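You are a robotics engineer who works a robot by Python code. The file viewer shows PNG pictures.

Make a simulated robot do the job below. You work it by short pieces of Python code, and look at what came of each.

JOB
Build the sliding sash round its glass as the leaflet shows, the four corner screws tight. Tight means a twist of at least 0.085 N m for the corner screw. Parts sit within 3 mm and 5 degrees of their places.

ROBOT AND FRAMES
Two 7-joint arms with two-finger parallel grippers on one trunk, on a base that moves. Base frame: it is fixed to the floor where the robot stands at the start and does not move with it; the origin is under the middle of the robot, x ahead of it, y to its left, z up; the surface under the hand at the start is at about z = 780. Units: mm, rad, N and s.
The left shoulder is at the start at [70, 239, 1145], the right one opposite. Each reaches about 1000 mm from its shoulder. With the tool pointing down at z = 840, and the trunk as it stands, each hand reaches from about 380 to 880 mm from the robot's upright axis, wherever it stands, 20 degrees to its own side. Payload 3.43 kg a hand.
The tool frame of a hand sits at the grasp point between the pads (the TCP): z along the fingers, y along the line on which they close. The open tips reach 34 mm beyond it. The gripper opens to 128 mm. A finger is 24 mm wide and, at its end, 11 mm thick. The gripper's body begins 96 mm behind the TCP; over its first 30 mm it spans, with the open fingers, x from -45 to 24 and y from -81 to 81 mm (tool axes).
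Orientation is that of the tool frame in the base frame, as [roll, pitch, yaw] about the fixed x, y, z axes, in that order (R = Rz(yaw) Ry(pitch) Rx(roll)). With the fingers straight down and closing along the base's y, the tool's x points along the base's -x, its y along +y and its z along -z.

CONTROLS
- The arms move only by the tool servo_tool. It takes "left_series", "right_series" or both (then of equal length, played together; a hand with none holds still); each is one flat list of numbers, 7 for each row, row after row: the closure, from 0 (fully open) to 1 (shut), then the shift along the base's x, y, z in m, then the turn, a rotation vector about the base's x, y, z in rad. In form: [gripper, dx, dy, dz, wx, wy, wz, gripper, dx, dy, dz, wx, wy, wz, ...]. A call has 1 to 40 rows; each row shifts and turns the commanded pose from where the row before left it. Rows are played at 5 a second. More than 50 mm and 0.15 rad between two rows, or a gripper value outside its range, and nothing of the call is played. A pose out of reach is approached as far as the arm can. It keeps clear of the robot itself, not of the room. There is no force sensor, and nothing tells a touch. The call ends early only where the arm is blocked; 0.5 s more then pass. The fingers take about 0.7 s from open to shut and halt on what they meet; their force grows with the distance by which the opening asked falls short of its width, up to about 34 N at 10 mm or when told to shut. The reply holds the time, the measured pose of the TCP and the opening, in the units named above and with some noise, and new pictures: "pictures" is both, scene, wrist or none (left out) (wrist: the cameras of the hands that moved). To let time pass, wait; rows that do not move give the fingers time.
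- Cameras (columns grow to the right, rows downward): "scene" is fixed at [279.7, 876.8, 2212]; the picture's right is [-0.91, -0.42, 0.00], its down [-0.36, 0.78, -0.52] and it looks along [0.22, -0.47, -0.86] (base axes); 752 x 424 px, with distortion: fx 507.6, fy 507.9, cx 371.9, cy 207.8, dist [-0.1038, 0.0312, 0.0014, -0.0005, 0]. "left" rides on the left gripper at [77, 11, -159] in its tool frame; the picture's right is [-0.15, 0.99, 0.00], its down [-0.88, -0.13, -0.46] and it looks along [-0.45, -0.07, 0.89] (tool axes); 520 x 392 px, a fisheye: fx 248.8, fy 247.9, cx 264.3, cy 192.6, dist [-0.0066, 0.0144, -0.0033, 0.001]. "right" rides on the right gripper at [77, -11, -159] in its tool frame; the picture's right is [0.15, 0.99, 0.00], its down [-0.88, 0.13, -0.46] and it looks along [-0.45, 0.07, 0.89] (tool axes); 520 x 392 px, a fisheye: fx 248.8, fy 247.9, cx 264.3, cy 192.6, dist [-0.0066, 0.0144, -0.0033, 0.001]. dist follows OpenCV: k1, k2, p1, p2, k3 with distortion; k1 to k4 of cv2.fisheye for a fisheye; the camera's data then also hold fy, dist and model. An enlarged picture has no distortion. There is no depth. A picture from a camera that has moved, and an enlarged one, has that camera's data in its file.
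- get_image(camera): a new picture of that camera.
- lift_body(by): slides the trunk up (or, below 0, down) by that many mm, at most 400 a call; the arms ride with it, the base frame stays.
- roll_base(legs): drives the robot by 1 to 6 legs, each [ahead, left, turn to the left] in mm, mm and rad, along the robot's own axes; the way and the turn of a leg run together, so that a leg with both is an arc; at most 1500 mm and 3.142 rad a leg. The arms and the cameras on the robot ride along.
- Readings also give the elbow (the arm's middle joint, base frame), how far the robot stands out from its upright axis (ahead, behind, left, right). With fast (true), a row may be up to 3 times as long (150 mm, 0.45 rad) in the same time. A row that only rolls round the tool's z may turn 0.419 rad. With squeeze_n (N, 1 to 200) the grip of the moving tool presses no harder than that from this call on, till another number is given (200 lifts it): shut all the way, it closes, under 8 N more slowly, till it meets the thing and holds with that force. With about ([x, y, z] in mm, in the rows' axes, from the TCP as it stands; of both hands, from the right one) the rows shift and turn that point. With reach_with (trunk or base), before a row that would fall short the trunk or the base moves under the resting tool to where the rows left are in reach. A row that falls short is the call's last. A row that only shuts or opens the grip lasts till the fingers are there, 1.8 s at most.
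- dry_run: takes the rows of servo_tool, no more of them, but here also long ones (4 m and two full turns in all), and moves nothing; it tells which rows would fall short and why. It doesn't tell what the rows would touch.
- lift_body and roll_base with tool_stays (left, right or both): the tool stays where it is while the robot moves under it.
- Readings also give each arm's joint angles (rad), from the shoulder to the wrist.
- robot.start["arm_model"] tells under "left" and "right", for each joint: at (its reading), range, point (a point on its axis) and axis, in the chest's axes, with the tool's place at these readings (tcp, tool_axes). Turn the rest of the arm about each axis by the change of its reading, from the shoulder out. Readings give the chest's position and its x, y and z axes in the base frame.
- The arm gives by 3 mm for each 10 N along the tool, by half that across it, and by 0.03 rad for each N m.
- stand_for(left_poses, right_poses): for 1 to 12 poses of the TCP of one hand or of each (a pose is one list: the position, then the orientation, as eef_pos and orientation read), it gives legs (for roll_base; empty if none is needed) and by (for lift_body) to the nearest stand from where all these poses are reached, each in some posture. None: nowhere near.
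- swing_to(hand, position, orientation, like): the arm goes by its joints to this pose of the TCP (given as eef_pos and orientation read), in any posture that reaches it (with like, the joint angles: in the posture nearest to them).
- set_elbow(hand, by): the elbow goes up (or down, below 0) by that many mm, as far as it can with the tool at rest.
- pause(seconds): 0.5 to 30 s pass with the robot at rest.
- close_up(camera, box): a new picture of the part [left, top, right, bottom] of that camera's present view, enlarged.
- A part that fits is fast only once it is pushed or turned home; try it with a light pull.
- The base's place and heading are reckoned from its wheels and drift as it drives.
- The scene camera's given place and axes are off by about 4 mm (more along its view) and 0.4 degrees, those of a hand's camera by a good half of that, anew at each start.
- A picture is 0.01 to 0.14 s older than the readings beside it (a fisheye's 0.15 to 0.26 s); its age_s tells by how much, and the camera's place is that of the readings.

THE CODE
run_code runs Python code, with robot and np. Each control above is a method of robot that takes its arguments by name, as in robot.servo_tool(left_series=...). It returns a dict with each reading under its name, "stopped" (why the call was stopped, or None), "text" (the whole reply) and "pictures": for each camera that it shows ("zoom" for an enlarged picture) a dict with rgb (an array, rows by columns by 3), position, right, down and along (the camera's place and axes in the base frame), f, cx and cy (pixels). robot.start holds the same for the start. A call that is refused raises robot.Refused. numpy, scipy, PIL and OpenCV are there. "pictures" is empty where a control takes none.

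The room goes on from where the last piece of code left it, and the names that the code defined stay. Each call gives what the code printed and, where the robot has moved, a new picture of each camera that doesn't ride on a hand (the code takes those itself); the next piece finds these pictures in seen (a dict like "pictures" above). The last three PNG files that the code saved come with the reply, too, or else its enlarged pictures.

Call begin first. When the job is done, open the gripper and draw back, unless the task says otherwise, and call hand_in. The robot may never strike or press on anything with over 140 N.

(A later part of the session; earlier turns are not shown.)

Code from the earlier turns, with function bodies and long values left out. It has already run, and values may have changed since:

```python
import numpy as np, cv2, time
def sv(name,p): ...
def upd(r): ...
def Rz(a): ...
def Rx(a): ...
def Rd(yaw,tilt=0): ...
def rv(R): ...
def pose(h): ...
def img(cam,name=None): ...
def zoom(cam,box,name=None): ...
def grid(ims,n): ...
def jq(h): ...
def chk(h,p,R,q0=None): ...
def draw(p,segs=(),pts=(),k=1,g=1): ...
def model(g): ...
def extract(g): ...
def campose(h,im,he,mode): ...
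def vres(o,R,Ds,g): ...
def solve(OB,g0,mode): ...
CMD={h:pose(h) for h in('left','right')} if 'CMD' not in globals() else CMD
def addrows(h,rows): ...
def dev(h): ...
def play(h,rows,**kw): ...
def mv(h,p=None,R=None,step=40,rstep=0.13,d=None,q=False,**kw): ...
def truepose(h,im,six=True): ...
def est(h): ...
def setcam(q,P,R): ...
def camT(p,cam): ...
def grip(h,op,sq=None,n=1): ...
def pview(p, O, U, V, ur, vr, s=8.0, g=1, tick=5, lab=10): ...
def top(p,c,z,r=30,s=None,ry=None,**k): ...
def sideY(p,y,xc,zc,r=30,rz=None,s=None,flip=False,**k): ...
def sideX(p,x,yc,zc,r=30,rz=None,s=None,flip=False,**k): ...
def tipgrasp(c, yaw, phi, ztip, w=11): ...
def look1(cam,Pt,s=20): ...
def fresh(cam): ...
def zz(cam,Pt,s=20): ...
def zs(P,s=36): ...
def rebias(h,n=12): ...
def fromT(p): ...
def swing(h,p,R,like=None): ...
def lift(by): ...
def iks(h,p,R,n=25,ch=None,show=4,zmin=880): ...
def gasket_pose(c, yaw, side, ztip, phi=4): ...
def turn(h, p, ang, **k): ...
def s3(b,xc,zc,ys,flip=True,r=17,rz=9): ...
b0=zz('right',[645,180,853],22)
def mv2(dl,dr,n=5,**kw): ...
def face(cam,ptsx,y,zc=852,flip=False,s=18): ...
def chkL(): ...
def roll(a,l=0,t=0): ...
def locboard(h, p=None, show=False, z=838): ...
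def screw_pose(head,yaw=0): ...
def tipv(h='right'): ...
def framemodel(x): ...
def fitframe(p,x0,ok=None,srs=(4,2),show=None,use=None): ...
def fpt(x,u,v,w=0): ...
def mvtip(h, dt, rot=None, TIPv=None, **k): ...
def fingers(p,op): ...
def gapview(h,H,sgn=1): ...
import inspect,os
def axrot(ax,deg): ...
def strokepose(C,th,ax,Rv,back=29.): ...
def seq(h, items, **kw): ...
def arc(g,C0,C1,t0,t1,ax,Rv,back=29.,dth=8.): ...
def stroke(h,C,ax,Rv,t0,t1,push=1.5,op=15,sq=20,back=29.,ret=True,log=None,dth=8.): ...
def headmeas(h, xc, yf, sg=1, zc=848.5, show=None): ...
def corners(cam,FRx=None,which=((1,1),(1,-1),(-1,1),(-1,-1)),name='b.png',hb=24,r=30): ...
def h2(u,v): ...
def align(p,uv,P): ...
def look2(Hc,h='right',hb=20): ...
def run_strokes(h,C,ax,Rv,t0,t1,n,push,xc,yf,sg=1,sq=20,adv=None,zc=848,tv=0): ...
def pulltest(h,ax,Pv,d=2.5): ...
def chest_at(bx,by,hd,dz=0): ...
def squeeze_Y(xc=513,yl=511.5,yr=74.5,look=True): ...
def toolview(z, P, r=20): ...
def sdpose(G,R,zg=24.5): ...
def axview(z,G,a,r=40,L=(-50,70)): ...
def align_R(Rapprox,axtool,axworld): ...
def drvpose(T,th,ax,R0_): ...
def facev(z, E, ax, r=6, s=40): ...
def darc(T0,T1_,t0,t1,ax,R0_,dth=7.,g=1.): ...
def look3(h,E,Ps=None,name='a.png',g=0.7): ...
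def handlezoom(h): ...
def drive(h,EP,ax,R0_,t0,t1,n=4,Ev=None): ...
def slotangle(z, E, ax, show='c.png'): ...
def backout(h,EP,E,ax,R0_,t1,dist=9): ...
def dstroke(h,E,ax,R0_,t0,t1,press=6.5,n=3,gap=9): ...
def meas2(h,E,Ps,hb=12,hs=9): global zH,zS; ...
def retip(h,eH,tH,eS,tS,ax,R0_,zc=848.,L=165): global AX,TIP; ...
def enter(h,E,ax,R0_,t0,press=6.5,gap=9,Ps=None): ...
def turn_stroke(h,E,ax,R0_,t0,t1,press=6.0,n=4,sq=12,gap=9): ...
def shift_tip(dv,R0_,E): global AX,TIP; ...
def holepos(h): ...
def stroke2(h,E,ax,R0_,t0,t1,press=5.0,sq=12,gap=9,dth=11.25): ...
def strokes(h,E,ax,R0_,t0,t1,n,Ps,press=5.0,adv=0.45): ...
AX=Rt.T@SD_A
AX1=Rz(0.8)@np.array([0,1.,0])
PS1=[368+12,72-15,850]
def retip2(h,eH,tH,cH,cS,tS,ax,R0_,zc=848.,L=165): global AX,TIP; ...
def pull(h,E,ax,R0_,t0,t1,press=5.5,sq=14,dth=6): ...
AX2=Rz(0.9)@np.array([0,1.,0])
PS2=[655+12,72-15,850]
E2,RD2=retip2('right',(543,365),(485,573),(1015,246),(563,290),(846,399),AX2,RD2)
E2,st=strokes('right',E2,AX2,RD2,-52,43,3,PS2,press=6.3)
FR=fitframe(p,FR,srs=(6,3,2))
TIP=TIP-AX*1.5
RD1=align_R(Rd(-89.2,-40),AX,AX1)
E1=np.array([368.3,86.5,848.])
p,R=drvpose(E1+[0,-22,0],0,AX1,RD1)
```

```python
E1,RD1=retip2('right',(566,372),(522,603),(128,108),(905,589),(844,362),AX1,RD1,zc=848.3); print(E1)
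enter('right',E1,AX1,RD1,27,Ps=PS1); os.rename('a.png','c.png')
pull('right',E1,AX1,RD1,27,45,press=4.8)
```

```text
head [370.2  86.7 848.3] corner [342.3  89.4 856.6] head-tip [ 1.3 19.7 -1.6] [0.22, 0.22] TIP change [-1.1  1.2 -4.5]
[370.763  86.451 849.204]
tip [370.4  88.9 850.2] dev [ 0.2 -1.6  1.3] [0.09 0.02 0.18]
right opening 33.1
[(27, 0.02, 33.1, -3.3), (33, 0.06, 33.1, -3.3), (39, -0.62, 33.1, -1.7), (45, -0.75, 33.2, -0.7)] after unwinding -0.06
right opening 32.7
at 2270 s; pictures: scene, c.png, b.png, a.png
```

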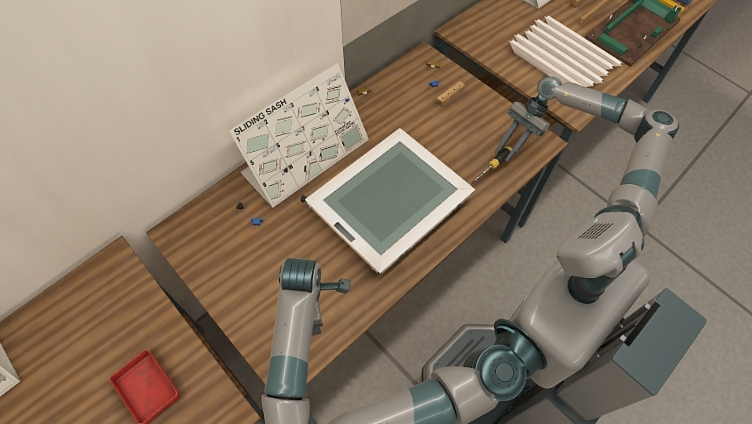

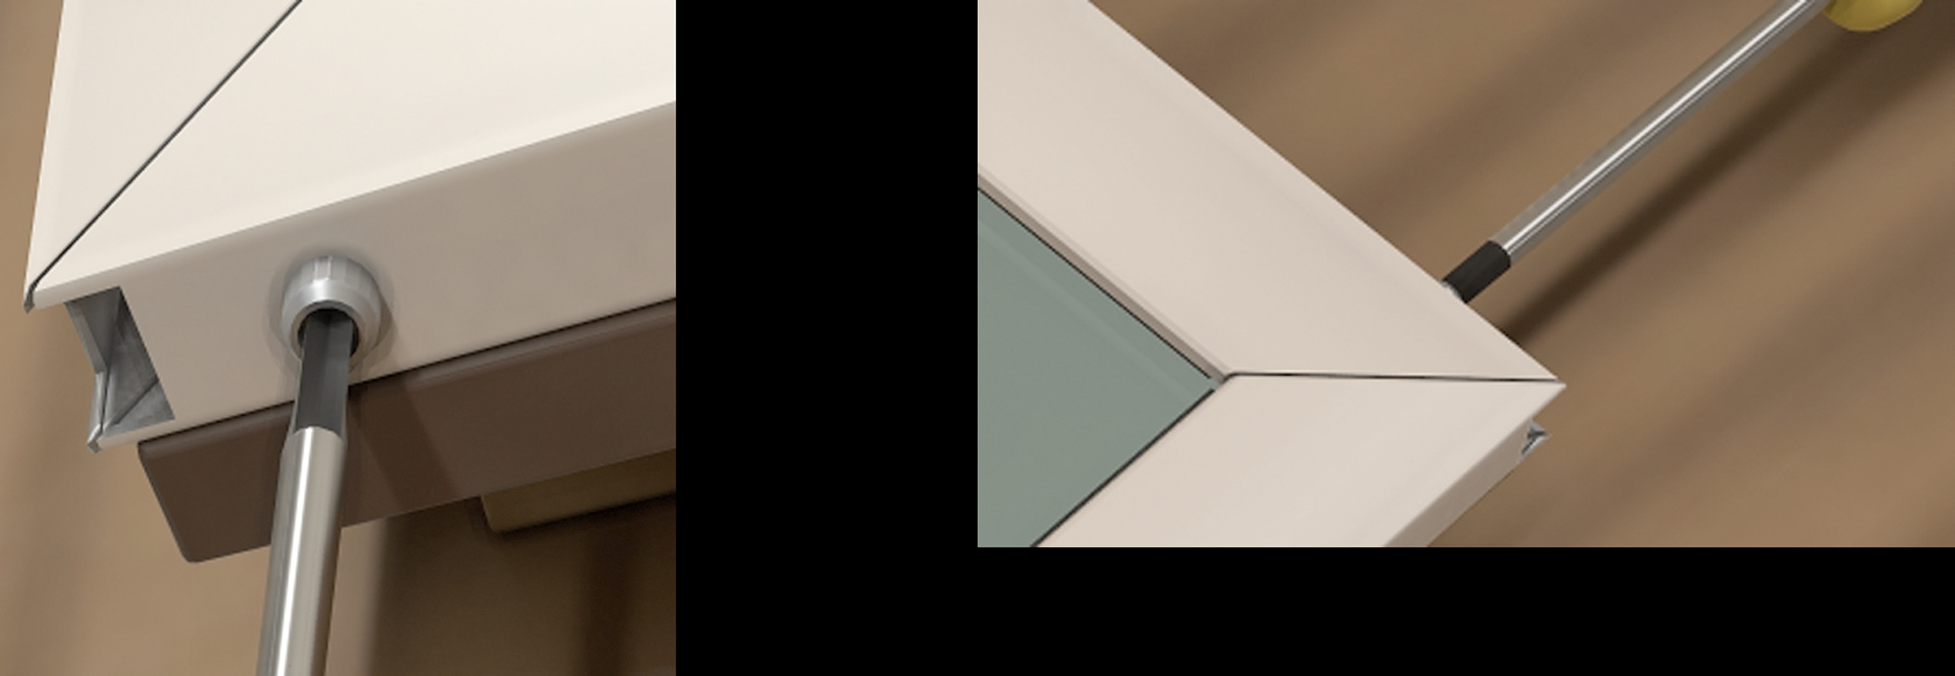

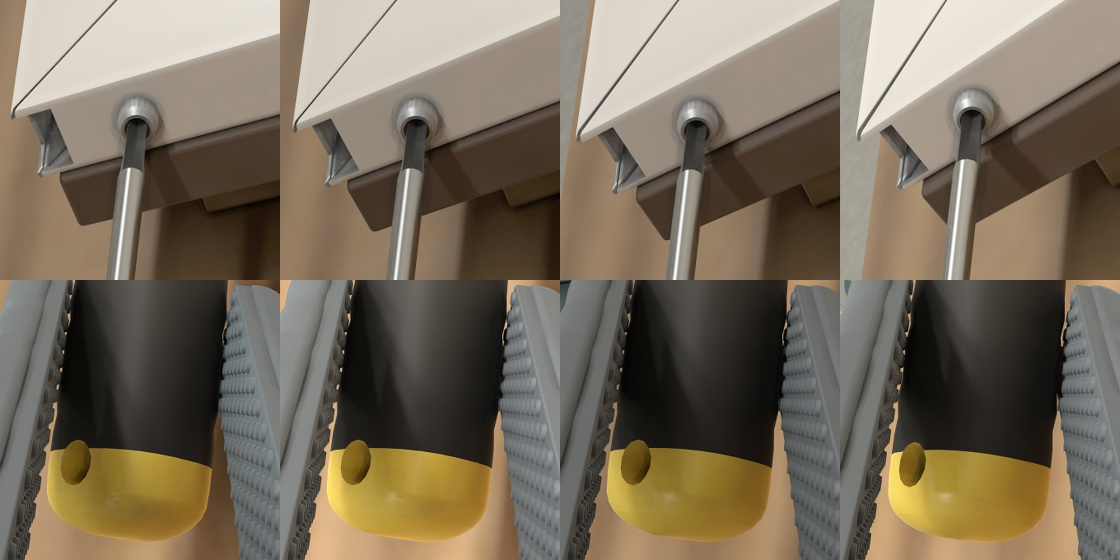

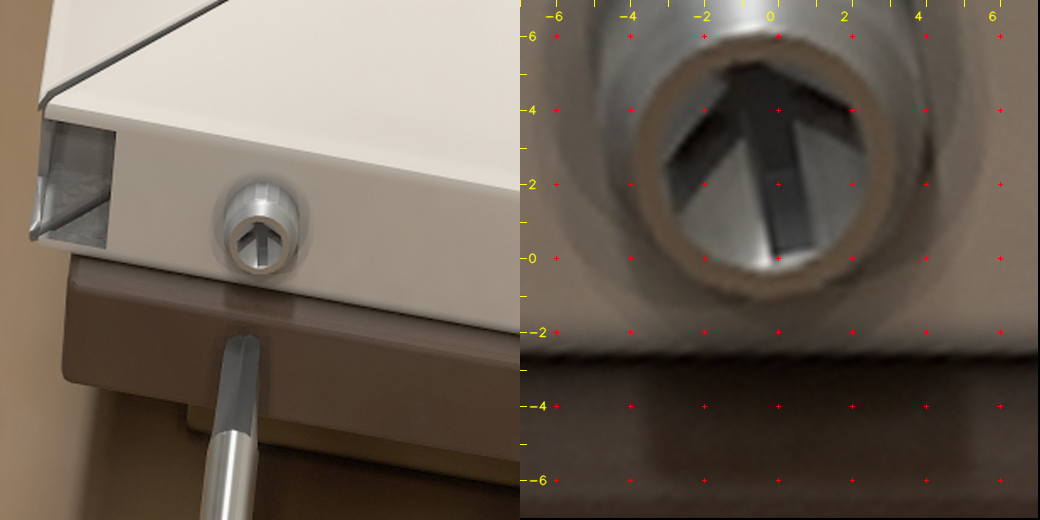

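```python
mv('right',d=[0,-25,0]); mv('right',d=[0,-10,130])
mv('left',[300,880,1040],Rd(70))
SD_A=np.array([np.cos(np.radians(-5.5)),np.sin(np.radians(-5.5)),-0.06]); SD_A/=np.linalg.norm(SD_A)
RP=align_R(Rd(174.5,-36.5),AX,SD_A); pP=np.array([616,605,787.])-RP@TIP; print(pP,np.degrees(rv(RP@Rd(174.5,-36.5).T)))
mv('right',[400,100,1020],Rd(-130,-38)); mv('right',[420,420,1020],Rd(-170,-36)); mv('right',pP+[0,-10,110],RP); mv('right',pP+[0,0,25],RP); robot.pause(seconds=0.6)
t,a=tipv('right'); z=zz('right',t-a*90,110); sv('a.png',draw(z,[(t,t-a*200)],k=2)); print(t,a,jq('right'))
```

```text
right cmd [ 372.2 -126.4  869.8] dev [-1.3 -0.2 -0.7] [-0.25 -0.02  0.22] op 32.7
right cmd [ 372.2 -136.4  999.8] dev [-2.3 -0.3 -0.3] [ 0.03 -0.01  0.11] op 32.7
left cmd [ 300.  880. 1040.] dev [-0.9  0.4  0.3] [-0.09 -0.07 -0.18] op 57.8
[440.576 623.078 818.207] [ 0.064  0.946 -0.458]
right cmd [ 400.  100. 1020.] dev [ 1.  -0.1  1.3] [-0.03 -0.01  0.11] op 32.7
right cmd [ 420.  420. 1020.] dev [-1.3 -0.8  0.2] [-0.16 -0.07  0.08] op 32.7
right cmd [440.6 613.1 928.2] dev [-1.3 -0.8 -0.1] [-0.34 -0.17  0.26] op 32.7
right cmd [440.6 623.1 843.2] dev [-0.2 -0.2 -0.2] [-0.15 -0.13  0.22] op 32.7
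[615.958 605.3   812.202] [ 0.994 -0.093 -0.058] [ 1.41  -0.389 -1.703  1.257 -2.3    1.599  1.808]
at 2284 s; pictures: scene, a.png
```

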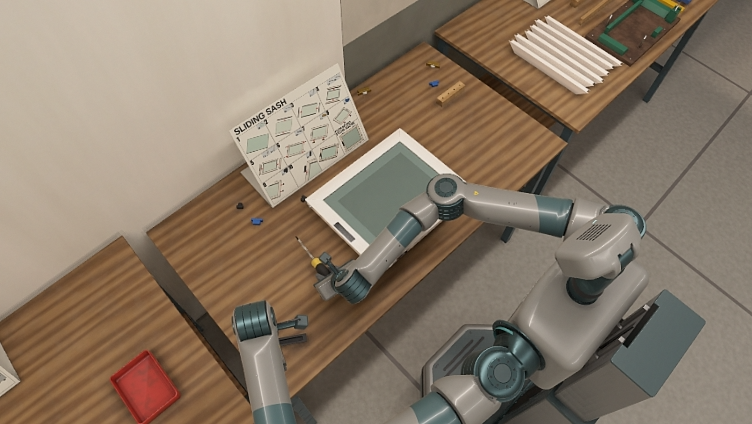

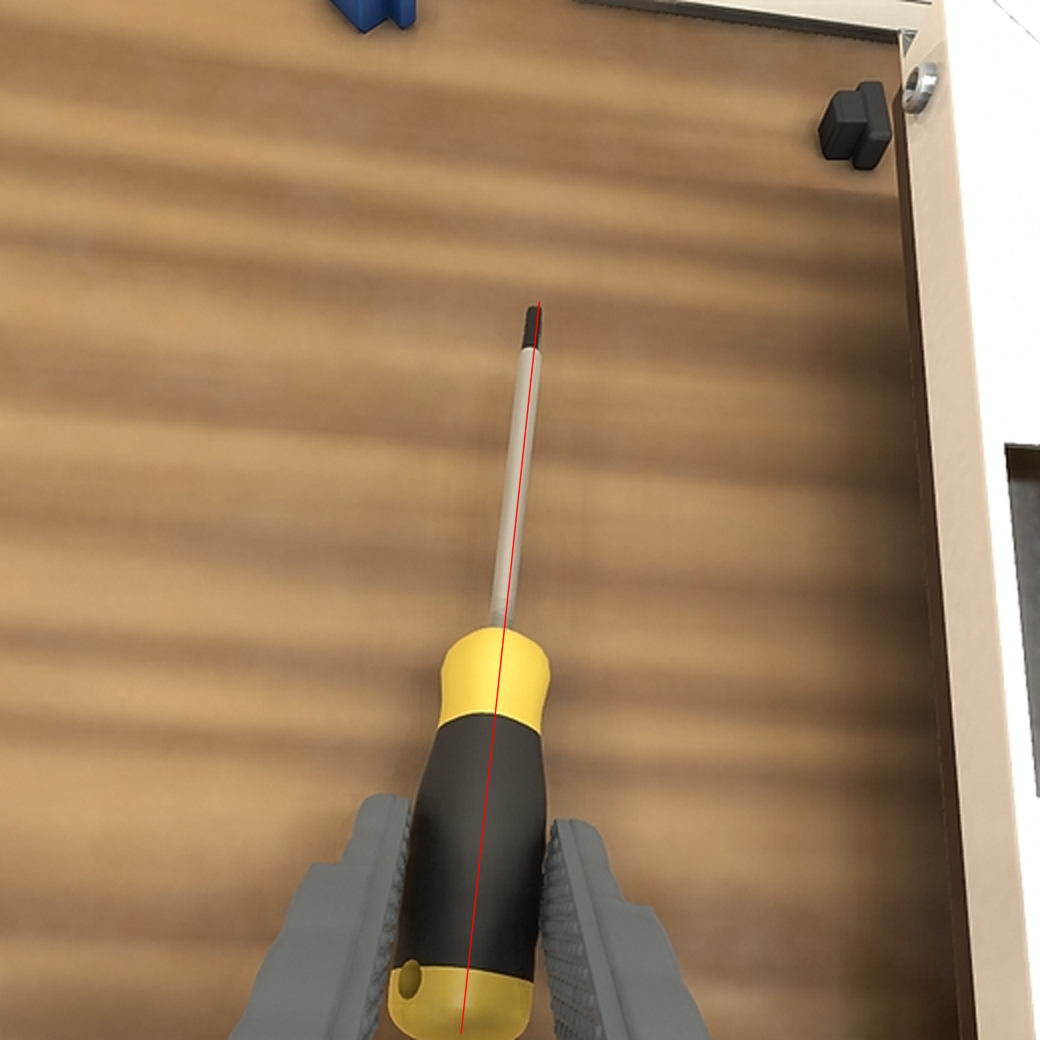

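```python
def touch_down(h,first,step=1.5,n=6,thr=1.6):
    d0=dev(h)[0][2]; mv(h,d=[0,0,-first],step=6,q=True)
    for i in range(n):
        upd(robot.pause(seconds=0.5)); dz=dev(h)[0][2]-d0; print('z',CMD[h][0][2].round(1),'dz',dz.round(1))
        if dz>thr: return True
        mv(h,d=[0,0,-step],q=True)
    return False
touch_down('right',19)
grip('right',0,sq=8); grip('right',37,sq=20); robot.pause(seconds=0.7); grip('right',52); robot.pause(seconds=0.7)
z=zz('right',[500,615,796],110); sv('a.png',top(z,[525,612],796,r=125,ry=40,s=4,tick=5,lab=20))
```

```text
z 824.2 dz 0.9
z 822.7 dz 2.3
right opening 33.2
right opening 36.8
right opening 51.6
at 2290 s; pictures: scene, a.png
```

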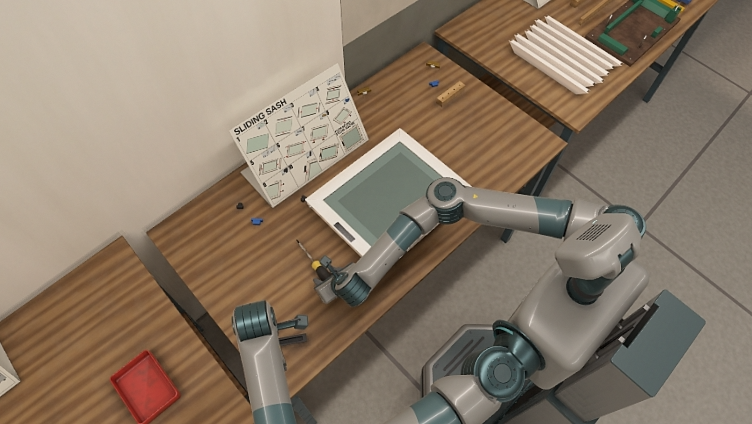

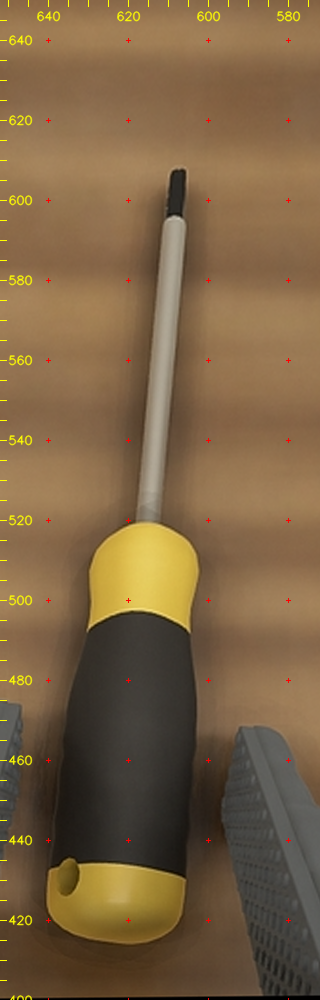

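```python
import glob,inspect
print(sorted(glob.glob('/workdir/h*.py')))
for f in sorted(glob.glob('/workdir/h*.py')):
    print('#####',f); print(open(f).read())
print(CMD['right'][0], pose('right')[0])
```

```text
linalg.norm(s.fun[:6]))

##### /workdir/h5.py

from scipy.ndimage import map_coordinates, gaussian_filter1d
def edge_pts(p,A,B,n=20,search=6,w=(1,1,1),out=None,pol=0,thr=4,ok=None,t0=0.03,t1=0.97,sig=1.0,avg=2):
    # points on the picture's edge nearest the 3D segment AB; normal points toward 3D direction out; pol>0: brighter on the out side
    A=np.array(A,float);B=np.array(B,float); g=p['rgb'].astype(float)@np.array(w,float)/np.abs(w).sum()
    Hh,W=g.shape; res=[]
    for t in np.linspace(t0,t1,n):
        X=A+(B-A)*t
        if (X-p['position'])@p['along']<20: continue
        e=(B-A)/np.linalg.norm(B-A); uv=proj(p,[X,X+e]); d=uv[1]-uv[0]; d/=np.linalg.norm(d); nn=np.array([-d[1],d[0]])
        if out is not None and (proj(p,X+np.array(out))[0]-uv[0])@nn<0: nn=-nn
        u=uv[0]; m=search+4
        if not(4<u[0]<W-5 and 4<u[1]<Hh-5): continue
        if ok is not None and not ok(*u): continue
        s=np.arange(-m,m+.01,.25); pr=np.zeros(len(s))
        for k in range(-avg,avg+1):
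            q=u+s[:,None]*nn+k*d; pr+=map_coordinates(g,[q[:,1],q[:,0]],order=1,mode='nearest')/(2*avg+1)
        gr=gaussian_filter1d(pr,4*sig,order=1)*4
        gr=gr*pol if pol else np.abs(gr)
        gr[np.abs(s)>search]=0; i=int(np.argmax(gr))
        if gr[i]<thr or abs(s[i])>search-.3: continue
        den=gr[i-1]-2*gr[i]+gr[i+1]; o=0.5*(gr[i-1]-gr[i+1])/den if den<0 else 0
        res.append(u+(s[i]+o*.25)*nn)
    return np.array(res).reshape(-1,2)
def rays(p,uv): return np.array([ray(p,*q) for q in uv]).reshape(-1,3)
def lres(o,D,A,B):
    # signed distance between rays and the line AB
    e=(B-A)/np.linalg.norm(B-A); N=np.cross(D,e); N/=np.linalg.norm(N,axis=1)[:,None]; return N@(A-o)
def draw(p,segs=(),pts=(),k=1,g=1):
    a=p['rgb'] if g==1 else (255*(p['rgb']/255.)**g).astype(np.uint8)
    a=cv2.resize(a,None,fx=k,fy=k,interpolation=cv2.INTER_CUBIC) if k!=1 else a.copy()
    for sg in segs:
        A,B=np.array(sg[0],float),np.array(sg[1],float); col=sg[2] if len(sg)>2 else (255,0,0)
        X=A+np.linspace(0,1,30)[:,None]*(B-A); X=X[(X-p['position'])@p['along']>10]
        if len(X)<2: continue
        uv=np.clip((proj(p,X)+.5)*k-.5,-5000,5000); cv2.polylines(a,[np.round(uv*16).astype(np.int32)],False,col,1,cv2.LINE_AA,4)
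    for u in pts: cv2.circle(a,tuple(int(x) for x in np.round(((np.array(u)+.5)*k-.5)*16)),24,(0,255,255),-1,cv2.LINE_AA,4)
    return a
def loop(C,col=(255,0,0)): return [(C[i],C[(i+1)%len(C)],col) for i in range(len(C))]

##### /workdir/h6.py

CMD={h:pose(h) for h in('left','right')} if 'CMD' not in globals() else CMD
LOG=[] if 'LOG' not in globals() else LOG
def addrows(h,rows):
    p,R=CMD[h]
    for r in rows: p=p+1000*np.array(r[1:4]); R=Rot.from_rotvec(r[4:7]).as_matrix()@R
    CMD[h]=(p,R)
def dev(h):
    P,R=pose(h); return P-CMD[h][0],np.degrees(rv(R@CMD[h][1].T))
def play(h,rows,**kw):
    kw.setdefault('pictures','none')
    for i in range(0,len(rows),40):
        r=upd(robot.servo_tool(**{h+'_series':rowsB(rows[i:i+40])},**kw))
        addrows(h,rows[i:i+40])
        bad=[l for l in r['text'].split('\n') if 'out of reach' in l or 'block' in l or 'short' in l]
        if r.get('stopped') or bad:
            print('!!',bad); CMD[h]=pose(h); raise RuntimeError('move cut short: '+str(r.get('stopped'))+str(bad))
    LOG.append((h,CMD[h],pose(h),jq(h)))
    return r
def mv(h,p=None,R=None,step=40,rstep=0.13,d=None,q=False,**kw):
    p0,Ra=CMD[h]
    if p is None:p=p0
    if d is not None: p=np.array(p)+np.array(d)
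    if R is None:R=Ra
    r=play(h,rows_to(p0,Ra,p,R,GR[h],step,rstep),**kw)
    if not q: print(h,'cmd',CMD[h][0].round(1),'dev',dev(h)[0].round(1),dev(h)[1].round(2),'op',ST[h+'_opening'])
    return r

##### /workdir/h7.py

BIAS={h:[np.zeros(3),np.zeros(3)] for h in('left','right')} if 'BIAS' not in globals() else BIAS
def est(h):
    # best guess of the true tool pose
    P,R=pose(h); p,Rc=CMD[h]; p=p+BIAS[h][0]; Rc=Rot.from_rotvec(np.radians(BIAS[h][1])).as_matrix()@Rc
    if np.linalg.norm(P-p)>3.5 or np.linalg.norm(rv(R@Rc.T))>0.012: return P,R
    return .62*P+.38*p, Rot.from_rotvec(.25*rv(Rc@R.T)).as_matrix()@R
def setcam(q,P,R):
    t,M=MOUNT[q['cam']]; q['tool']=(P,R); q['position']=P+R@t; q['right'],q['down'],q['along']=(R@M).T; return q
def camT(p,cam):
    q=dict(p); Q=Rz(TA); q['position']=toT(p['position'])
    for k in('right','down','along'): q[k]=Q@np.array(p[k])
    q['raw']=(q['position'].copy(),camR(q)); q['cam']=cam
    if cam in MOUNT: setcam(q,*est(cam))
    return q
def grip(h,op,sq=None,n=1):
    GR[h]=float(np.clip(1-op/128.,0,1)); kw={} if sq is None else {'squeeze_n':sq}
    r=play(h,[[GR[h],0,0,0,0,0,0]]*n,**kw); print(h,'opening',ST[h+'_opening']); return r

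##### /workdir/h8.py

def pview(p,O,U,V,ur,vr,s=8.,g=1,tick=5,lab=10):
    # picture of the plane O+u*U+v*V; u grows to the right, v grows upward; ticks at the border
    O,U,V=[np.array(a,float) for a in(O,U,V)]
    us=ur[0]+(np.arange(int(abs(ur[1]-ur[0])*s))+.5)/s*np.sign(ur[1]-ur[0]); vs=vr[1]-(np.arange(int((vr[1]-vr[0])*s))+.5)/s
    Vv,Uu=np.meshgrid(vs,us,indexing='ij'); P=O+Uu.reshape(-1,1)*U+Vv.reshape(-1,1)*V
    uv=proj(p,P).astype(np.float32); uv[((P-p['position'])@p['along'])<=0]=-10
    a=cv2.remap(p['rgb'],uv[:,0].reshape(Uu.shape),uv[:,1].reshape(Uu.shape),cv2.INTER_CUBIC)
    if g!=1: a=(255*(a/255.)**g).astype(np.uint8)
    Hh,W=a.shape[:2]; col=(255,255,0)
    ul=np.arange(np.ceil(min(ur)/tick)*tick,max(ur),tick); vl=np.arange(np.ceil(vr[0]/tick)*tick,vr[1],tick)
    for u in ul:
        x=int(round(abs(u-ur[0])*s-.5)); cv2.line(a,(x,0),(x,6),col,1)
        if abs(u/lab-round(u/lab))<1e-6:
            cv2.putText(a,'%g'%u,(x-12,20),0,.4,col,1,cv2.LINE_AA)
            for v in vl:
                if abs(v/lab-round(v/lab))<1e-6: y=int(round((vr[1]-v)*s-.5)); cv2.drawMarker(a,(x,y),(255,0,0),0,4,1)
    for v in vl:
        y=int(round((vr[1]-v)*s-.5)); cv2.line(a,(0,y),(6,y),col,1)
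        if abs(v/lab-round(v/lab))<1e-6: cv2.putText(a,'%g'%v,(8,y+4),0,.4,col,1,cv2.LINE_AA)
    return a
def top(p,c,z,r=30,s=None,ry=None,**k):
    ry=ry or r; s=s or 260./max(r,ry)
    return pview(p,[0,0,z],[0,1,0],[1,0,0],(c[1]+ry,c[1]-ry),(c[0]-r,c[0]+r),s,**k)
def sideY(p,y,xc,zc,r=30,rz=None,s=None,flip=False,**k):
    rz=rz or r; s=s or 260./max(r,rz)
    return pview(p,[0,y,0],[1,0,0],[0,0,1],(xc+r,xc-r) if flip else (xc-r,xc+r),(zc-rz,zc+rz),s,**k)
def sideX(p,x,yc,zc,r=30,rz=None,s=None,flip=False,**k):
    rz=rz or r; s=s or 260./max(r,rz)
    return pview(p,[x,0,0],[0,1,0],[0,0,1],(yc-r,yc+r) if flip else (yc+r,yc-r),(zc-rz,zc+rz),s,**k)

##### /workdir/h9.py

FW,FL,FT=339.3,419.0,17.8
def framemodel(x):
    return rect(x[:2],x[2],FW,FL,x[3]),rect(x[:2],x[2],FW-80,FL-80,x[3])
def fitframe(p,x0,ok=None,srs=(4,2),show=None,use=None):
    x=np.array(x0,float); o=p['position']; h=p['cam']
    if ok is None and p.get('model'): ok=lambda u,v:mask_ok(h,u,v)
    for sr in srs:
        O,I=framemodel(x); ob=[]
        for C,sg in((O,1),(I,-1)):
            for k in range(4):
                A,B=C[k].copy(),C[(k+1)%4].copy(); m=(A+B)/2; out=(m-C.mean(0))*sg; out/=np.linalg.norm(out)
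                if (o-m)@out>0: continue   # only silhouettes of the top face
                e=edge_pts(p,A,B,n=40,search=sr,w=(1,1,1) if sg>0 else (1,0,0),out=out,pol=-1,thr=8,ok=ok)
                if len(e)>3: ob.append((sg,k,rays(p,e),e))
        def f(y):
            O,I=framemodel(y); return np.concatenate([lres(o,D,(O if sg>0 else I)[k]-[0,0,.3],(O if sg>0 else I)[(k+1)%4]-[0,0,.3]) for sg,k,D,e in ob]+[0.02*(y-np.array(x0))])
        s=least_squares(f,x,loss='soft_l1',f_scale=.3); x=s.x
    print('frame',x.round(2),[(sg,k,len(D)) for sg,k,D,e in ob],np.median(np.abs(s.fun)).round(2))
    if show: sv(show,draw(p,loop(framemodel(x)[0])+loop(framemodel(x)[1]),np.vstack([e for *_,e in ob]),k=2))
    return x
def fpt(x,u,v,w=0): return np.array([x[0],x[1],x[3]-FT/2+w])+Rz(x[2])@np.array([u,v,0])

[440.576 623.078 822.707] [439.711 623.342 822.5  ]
at 2290 s; pictures: none, as the robot has not moved
```

```python
import inspect
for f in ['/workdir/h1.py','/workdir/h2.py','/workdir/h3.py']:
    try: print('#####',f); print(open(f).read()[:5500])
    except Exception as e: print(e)
p=img('right'); sv('a.png',draw(p,k=2))
```

```text
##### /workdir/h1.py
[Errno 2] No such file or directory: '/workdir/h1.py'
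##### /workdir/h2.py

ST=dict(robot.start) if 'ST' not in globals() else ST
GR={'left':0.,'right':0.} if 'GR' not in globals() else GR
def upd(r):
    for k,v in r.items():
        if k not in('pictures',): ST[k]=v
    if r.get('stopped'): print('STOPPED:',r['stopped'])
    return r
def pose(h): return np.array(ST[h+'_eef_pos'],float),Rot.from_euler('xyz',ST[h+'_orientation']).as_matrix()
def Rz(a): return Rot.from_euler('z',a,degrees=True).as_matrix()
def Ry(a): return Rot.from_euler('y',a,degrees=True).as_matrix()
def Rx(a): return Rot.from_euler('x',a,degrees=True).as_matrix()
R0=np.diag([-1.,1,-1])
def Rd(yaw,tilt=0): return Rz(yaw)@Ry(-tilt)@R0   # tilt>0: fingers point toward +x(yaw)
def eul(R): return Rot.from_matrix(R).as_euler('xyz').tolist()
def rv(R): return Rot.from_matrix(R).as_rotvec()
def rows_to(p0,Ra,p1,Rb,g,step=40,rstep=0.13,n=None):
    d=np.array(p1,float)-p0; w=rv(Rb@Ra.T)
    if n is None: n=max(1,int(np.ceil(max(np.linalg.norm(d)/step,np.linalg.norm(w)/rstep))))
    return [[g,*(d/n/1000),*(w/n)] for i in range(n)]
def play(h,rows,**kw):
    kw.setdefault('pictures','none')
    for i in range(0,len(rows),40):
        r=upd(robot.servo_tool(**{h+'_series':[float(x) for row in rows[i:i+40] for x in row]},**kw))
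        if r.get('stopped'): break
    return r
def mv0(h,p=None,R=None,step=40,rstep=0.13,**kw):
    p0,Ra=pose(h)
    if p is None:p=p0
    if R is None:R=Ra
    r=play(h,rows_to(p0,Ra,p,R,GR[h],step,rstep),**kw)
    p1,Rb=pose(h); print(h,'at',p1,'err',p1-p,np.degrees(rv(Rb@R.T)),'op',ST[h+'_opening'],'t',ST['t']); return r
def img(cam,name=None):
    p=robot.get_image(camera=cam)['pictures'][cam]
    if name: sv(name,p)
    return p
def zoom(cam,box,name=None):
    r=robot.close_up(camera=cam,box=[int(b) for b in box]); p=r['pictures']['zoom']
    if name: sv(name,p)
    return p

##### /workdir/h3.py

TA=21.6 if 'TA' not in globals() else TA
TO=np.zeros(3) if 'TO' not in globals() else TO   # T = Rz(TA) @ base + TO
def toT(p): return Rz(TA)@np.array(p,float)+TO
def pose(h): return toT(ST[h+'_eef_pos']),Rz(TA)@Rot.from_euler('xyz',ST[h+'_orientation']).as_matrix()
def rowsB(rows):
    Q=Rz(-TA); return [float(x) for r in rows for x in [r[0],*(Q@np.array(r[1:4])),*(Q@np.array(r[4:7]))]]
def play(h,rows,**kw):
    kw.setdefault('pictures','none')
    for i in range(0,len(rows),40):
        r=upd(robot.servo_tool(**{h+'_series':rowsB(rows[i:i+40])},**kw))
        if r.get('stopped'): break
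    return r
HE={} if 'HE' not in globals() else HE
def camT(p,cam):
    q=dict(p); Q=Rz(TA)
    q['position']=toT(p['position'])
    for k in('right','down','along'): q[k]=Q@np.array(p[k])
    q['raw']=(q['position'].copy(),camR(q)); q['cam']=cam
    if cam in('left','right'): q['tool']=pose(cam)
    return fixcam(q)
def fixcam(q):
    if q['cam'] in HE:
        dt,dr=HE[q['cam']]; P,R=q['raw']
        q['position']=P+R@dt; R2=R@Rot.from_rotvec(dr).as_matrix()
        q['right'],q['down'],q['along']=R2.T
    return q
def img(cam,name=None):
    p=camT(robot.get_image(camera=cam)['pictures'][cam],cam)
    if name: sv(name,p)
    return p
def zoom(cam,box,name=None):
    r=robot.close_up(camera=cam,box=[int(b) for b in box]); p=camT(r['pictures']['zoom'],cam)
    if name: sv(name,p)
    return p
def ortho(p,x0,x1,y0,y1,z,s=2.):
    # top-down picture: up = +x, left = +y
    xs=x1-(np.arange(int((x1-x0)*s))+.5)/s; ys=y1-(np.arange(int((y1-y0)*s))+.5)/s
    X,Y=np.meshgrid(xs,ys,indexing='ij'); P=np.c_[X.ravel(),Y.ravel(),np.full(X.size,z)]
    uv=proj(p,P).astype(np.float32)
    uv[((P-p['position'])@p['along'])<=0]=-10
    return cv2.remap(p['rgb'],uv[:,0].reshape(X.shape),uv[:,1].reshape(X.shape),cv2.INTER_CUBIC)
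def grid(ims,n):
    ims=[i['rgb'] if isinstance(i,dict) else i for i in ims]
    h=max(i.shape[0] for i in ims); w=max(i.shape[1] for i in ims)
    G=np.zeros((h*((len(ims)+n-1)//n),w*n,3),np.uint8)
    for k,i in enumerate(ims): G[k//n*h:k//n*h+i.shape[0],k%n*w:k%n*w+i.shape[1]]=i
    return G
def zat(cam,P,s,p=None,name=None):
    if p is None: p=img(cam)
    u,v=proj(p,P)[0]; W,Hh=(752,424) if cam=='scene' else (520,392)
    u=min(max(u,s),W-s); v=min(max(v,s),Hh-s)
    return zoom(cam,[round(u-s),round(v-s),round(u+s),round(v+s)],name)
at 2290 s; pictures: a.png
```

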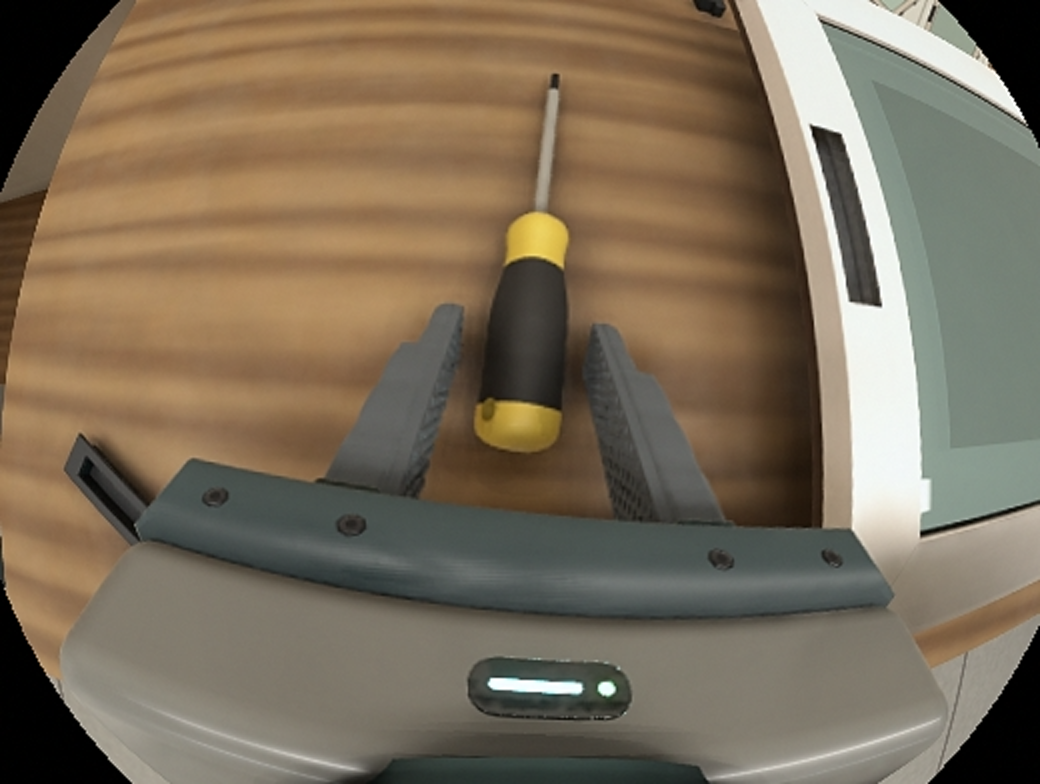

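```python
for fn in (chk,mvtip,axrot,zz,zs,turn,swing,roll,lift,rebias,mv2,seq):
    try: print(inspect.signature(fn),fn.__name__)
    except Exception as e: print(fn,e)
p0,Ra=CMD['right']
ax=Rz(-4.5)@np.array([1,0,0.])
C=np.array([455,620.5,793.5])
for a in (-20,-15,15,20):
    Q=axrot(ax,a); p1=C+Q@(p0-C); R1=Q@Ra
    tips=[p1+R1@np.array([sx*12,sy*(22+11),34.3]) for sx in(-1,1) for sy in(-1,1)]
    print(a,p1.round(1),min(t[2] for t in tips).round(1),chk('right',p1,R1,jq('right')))
S0=img('scene'); z=zs([470,620,795],40); sv('a.png',z)
```

```text
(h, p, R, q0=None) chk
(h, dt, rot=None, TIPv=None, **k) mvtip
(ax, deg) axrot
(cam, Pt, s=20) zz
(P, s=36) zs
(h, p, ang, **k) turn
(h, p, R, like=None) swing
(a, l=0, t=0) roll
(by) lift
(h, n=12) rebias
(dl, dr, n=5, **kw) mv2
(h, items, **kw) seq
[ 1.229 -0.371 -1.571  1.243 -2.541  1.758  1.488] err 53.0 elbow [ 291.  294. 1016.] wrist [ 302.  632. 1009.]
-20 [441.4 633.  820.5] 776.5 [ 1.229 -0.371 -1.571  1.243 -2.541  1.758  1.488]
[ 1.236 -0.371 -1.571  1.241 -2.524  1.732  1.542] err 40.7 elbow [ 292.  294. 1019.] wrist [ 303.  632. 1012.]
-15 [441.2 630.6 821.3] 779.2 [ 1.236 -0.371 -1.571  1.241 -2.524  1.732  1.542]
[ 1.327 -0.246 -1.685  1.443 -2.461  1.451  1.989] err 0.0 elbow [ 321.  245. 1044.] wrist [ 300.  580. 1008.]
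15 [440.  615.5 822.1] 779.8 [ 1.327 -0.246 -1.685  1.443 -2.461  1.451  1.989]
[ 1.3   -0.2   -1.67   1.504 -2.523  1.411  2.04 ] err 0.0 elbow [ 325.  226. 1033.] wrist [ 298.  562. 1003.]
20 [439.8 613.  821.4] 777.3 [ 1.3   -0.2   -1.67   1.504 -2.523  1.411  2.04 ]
at 2290 s; pictures: a.png
```

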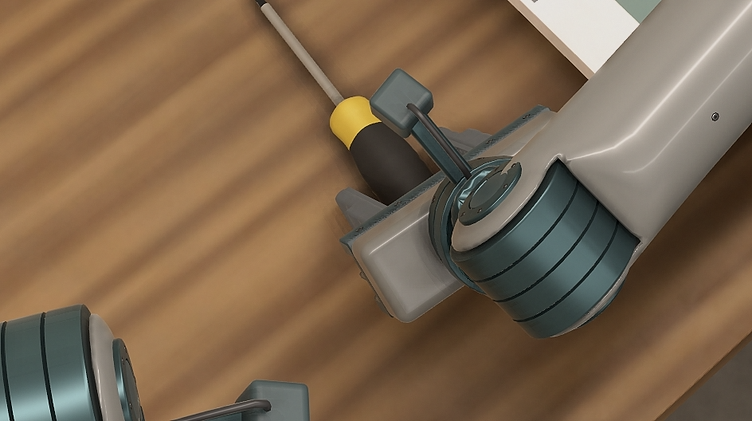

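```python
mv('right',d=[0,0,35],step=15)
grip('right',0,sq=10)
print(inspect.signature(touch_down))
import re
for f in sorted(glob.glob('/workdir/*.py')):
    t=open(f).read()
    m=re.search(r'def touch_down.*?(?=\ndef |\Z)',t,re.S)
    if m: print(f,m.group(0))
robot.pause(seconds=0.5)
p=img('right'); sv('a.png',draw(p,k=2)); sv('b.png',top(p,[480,620],793.5,r=80,ry=50,s=5))
```

```text
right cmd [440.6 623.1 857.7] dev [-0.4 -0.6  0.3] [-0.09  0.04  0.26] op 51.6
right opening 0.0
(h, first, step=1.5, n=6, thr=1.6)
at 2296 s; pictures: scene, a.png, b.png
```

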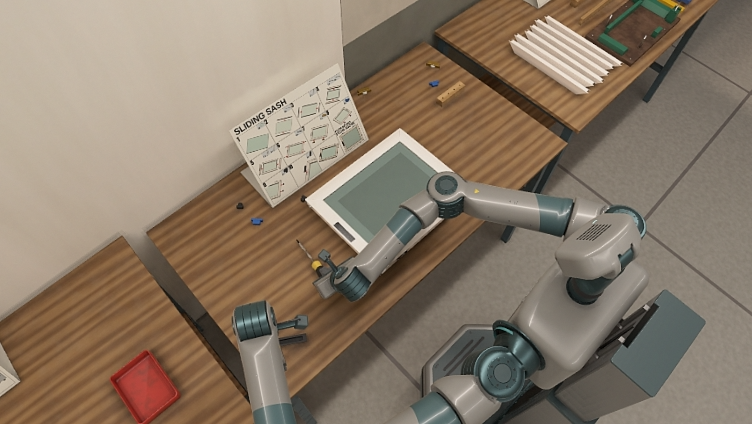

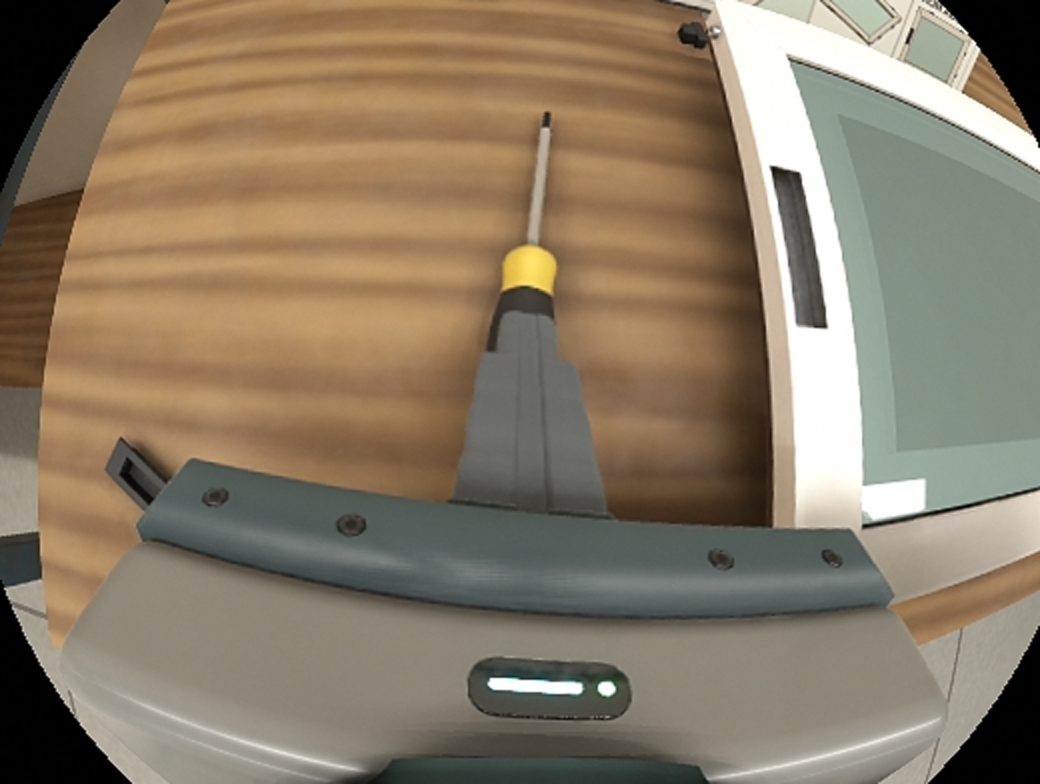

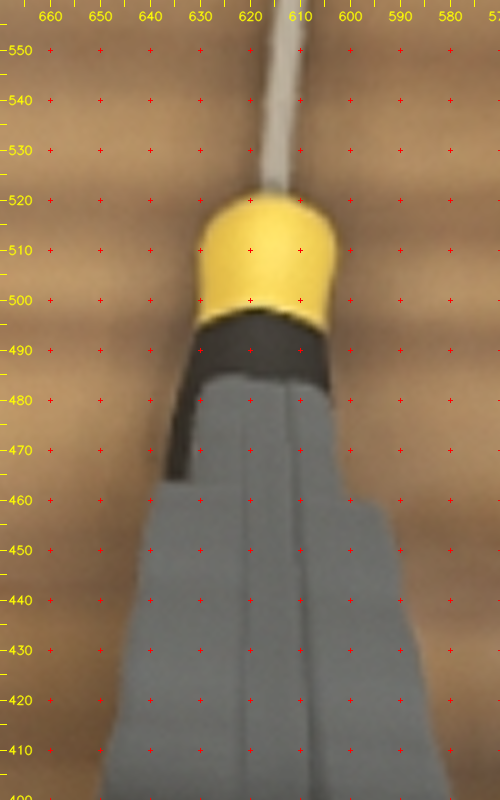

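```python
mv('right',d=[0,2,-6],step=5)
def avgdev(h,n=6):
    o=[]
    for i in range(n):
        upd(robot.get_image(camera=h)); o.append(np.r_[dev(h)[0],dev(h)[1]])
    return np.mean(o,0)
for i in range(6):
    mv('right',d=[0,0,-1.5],q=True); robot.pause(seconds=0.5)
    o=[]
    for k in range(3):
        upd(robot.pause(seconds=0.5)); o.append(np.r_[dev('right')[0],dev('right')[1]])
    o=np.mean(o,0); print(CMD['right'][0].round(1),o.round(2))
    if i==0: b0=o
    elif o[2]-b0[2]>1.2 or abs(o[4]-b0[4])>0.4: break
p=img('right'); sv('a.png',draw(p,k=2))
```

```text
right cmd [440.6 625.1 851.7] dev [-0.  -0.1  2. ] [-0.18  0.05  0.19] op 0.0
[440.6 625.1 850.2] [-0.11  0.71  1.39 -0.18  0.05  0.19]
[440.6 625.1 848.7] [ 0.15 -0.58 -0.11 -0.18  0.05  0.19]
[440.6 625.1 847.2] [ 1.04  1.6   0.19 -0.18  0.05  0.19]
[440.6 625.1 845.7] [ 0.75  1.7   1.49 -0.18 -0.01  0.13]
[440.6 625.1 844.2] [-0.51  0.16  3.59 -0.09 -0.02  0.2 ]
at 2309 s; pictures: scene, a.png
```

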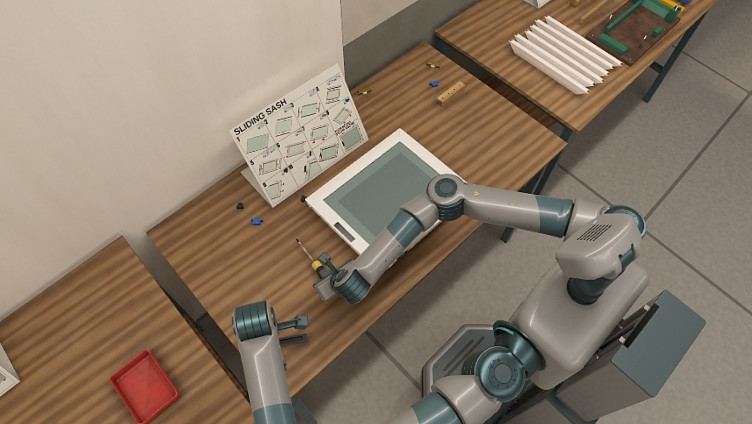

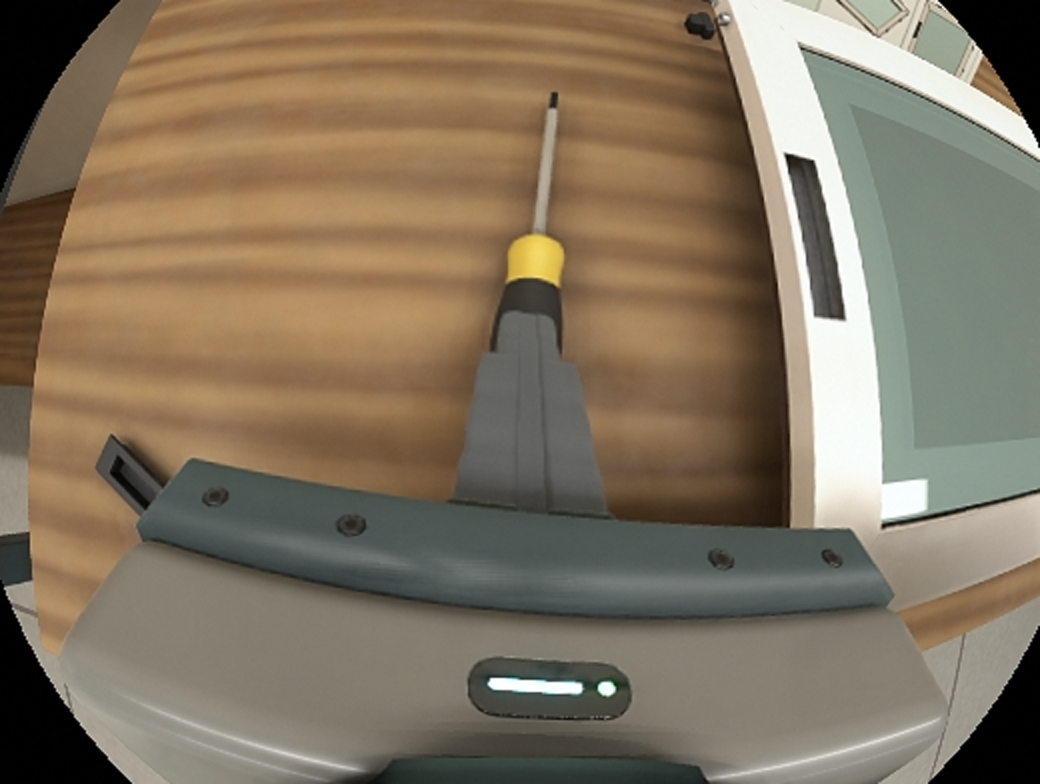

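```python
mv('right',d=[-1.7,-22,0.7],step=3)
mv('right',d=[0,0,25],step=5)
grip('right',60)
robot.pause(seconds=1.0)
p=img('right'); sv('a.png',draw(p,k=2)); sv('b.png',top(p,[510,615],795,r=120,ry=60,s=4))
```

```text
right cmd [438.9 603.1 844.9] dev [1.2 0.4 0.9] [-0.19 -0.07  0.19] op 0.0
right cmd [438.9 603.1 869.9] dev [-0.7 -1.5  0.6] [-0.19 -0.07  0.19] op 0.0
right opening 60.3
at 2314 s; pictures: scene, a.png, b.png
```

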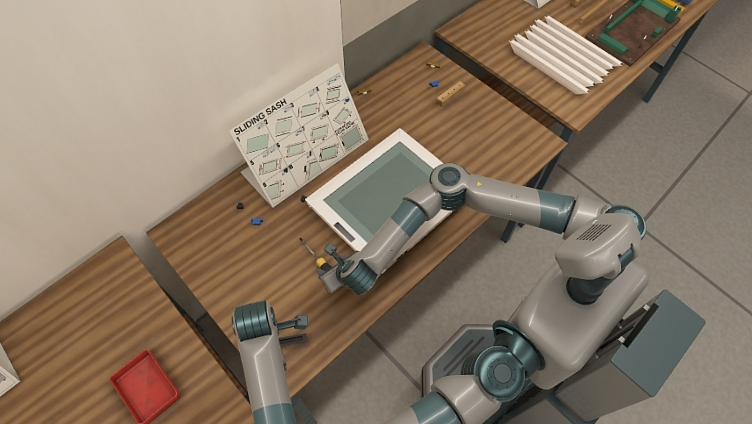

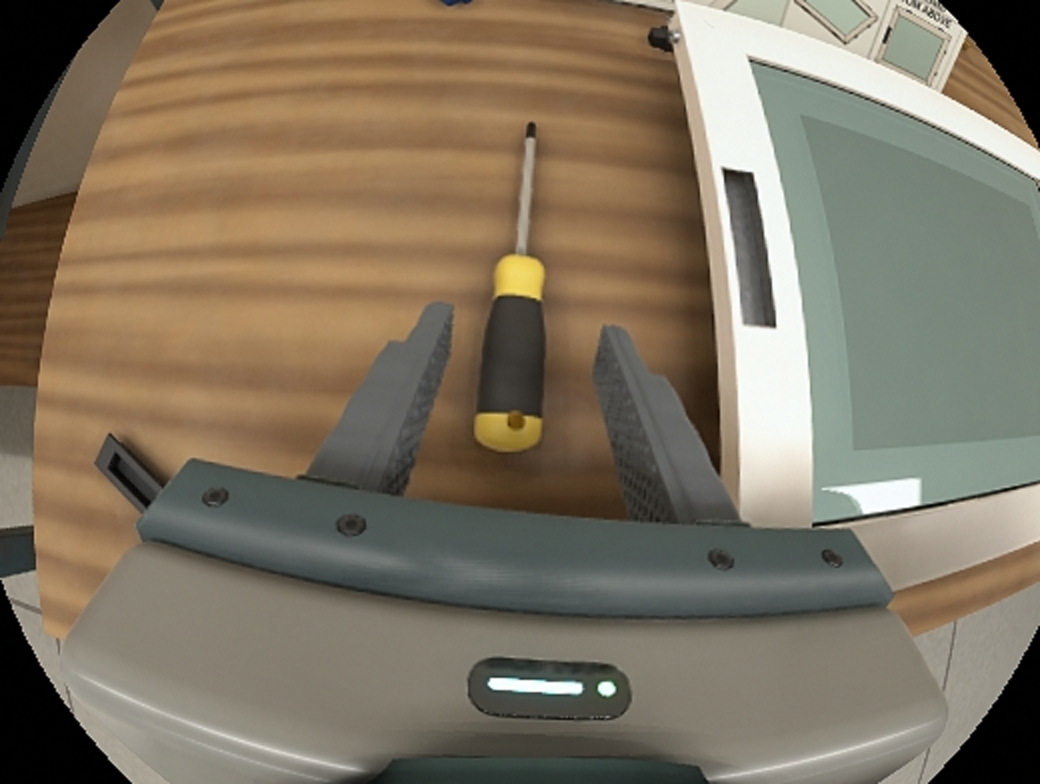

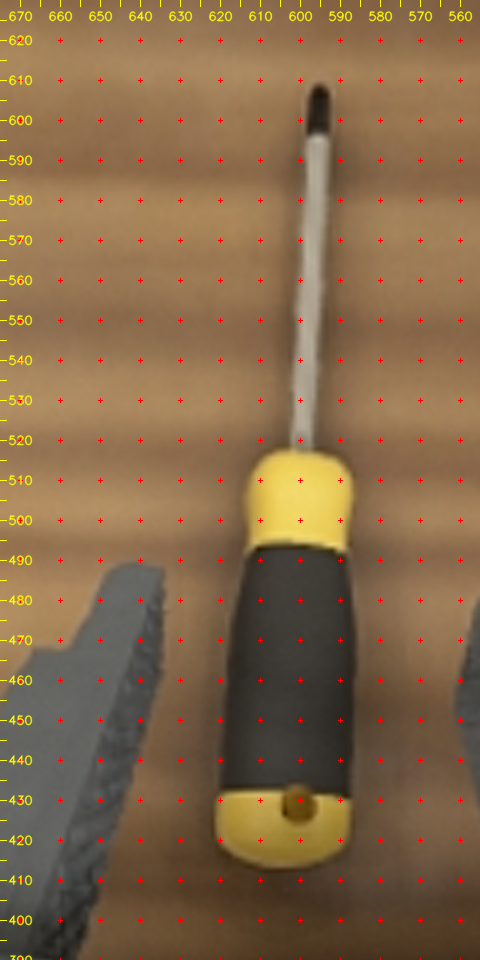

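```python
mv('right',d=[-10,0,60],step=20)
mv('right',[420,420,1020],Rd(-170,-36))
print(jq('right').round(2))
S0=img('scene')
z=zoom('scene',[285,62,375,152]); sv('a.png',z)
z=zoom('scene',[250,130,370,210]); sv('b.png',z)
print(z['rgb'].shape)
```

```text
right cmd [428.9 603.1 929.9] dev [0.  0.1 0.2] [-0.21  0.17  0.27] op 60.3
right cmd [ 420.  420. 1020.] dev [0.9 0.1 1.6] [-0.21 -0.02  0.04] op 60.3
[ 1.64  0.17 -1.44  2.04 -2.08  1.74  1.64]
(421, 752, 3)
at 2318 s; pictures: scene, a.png, b.png
```

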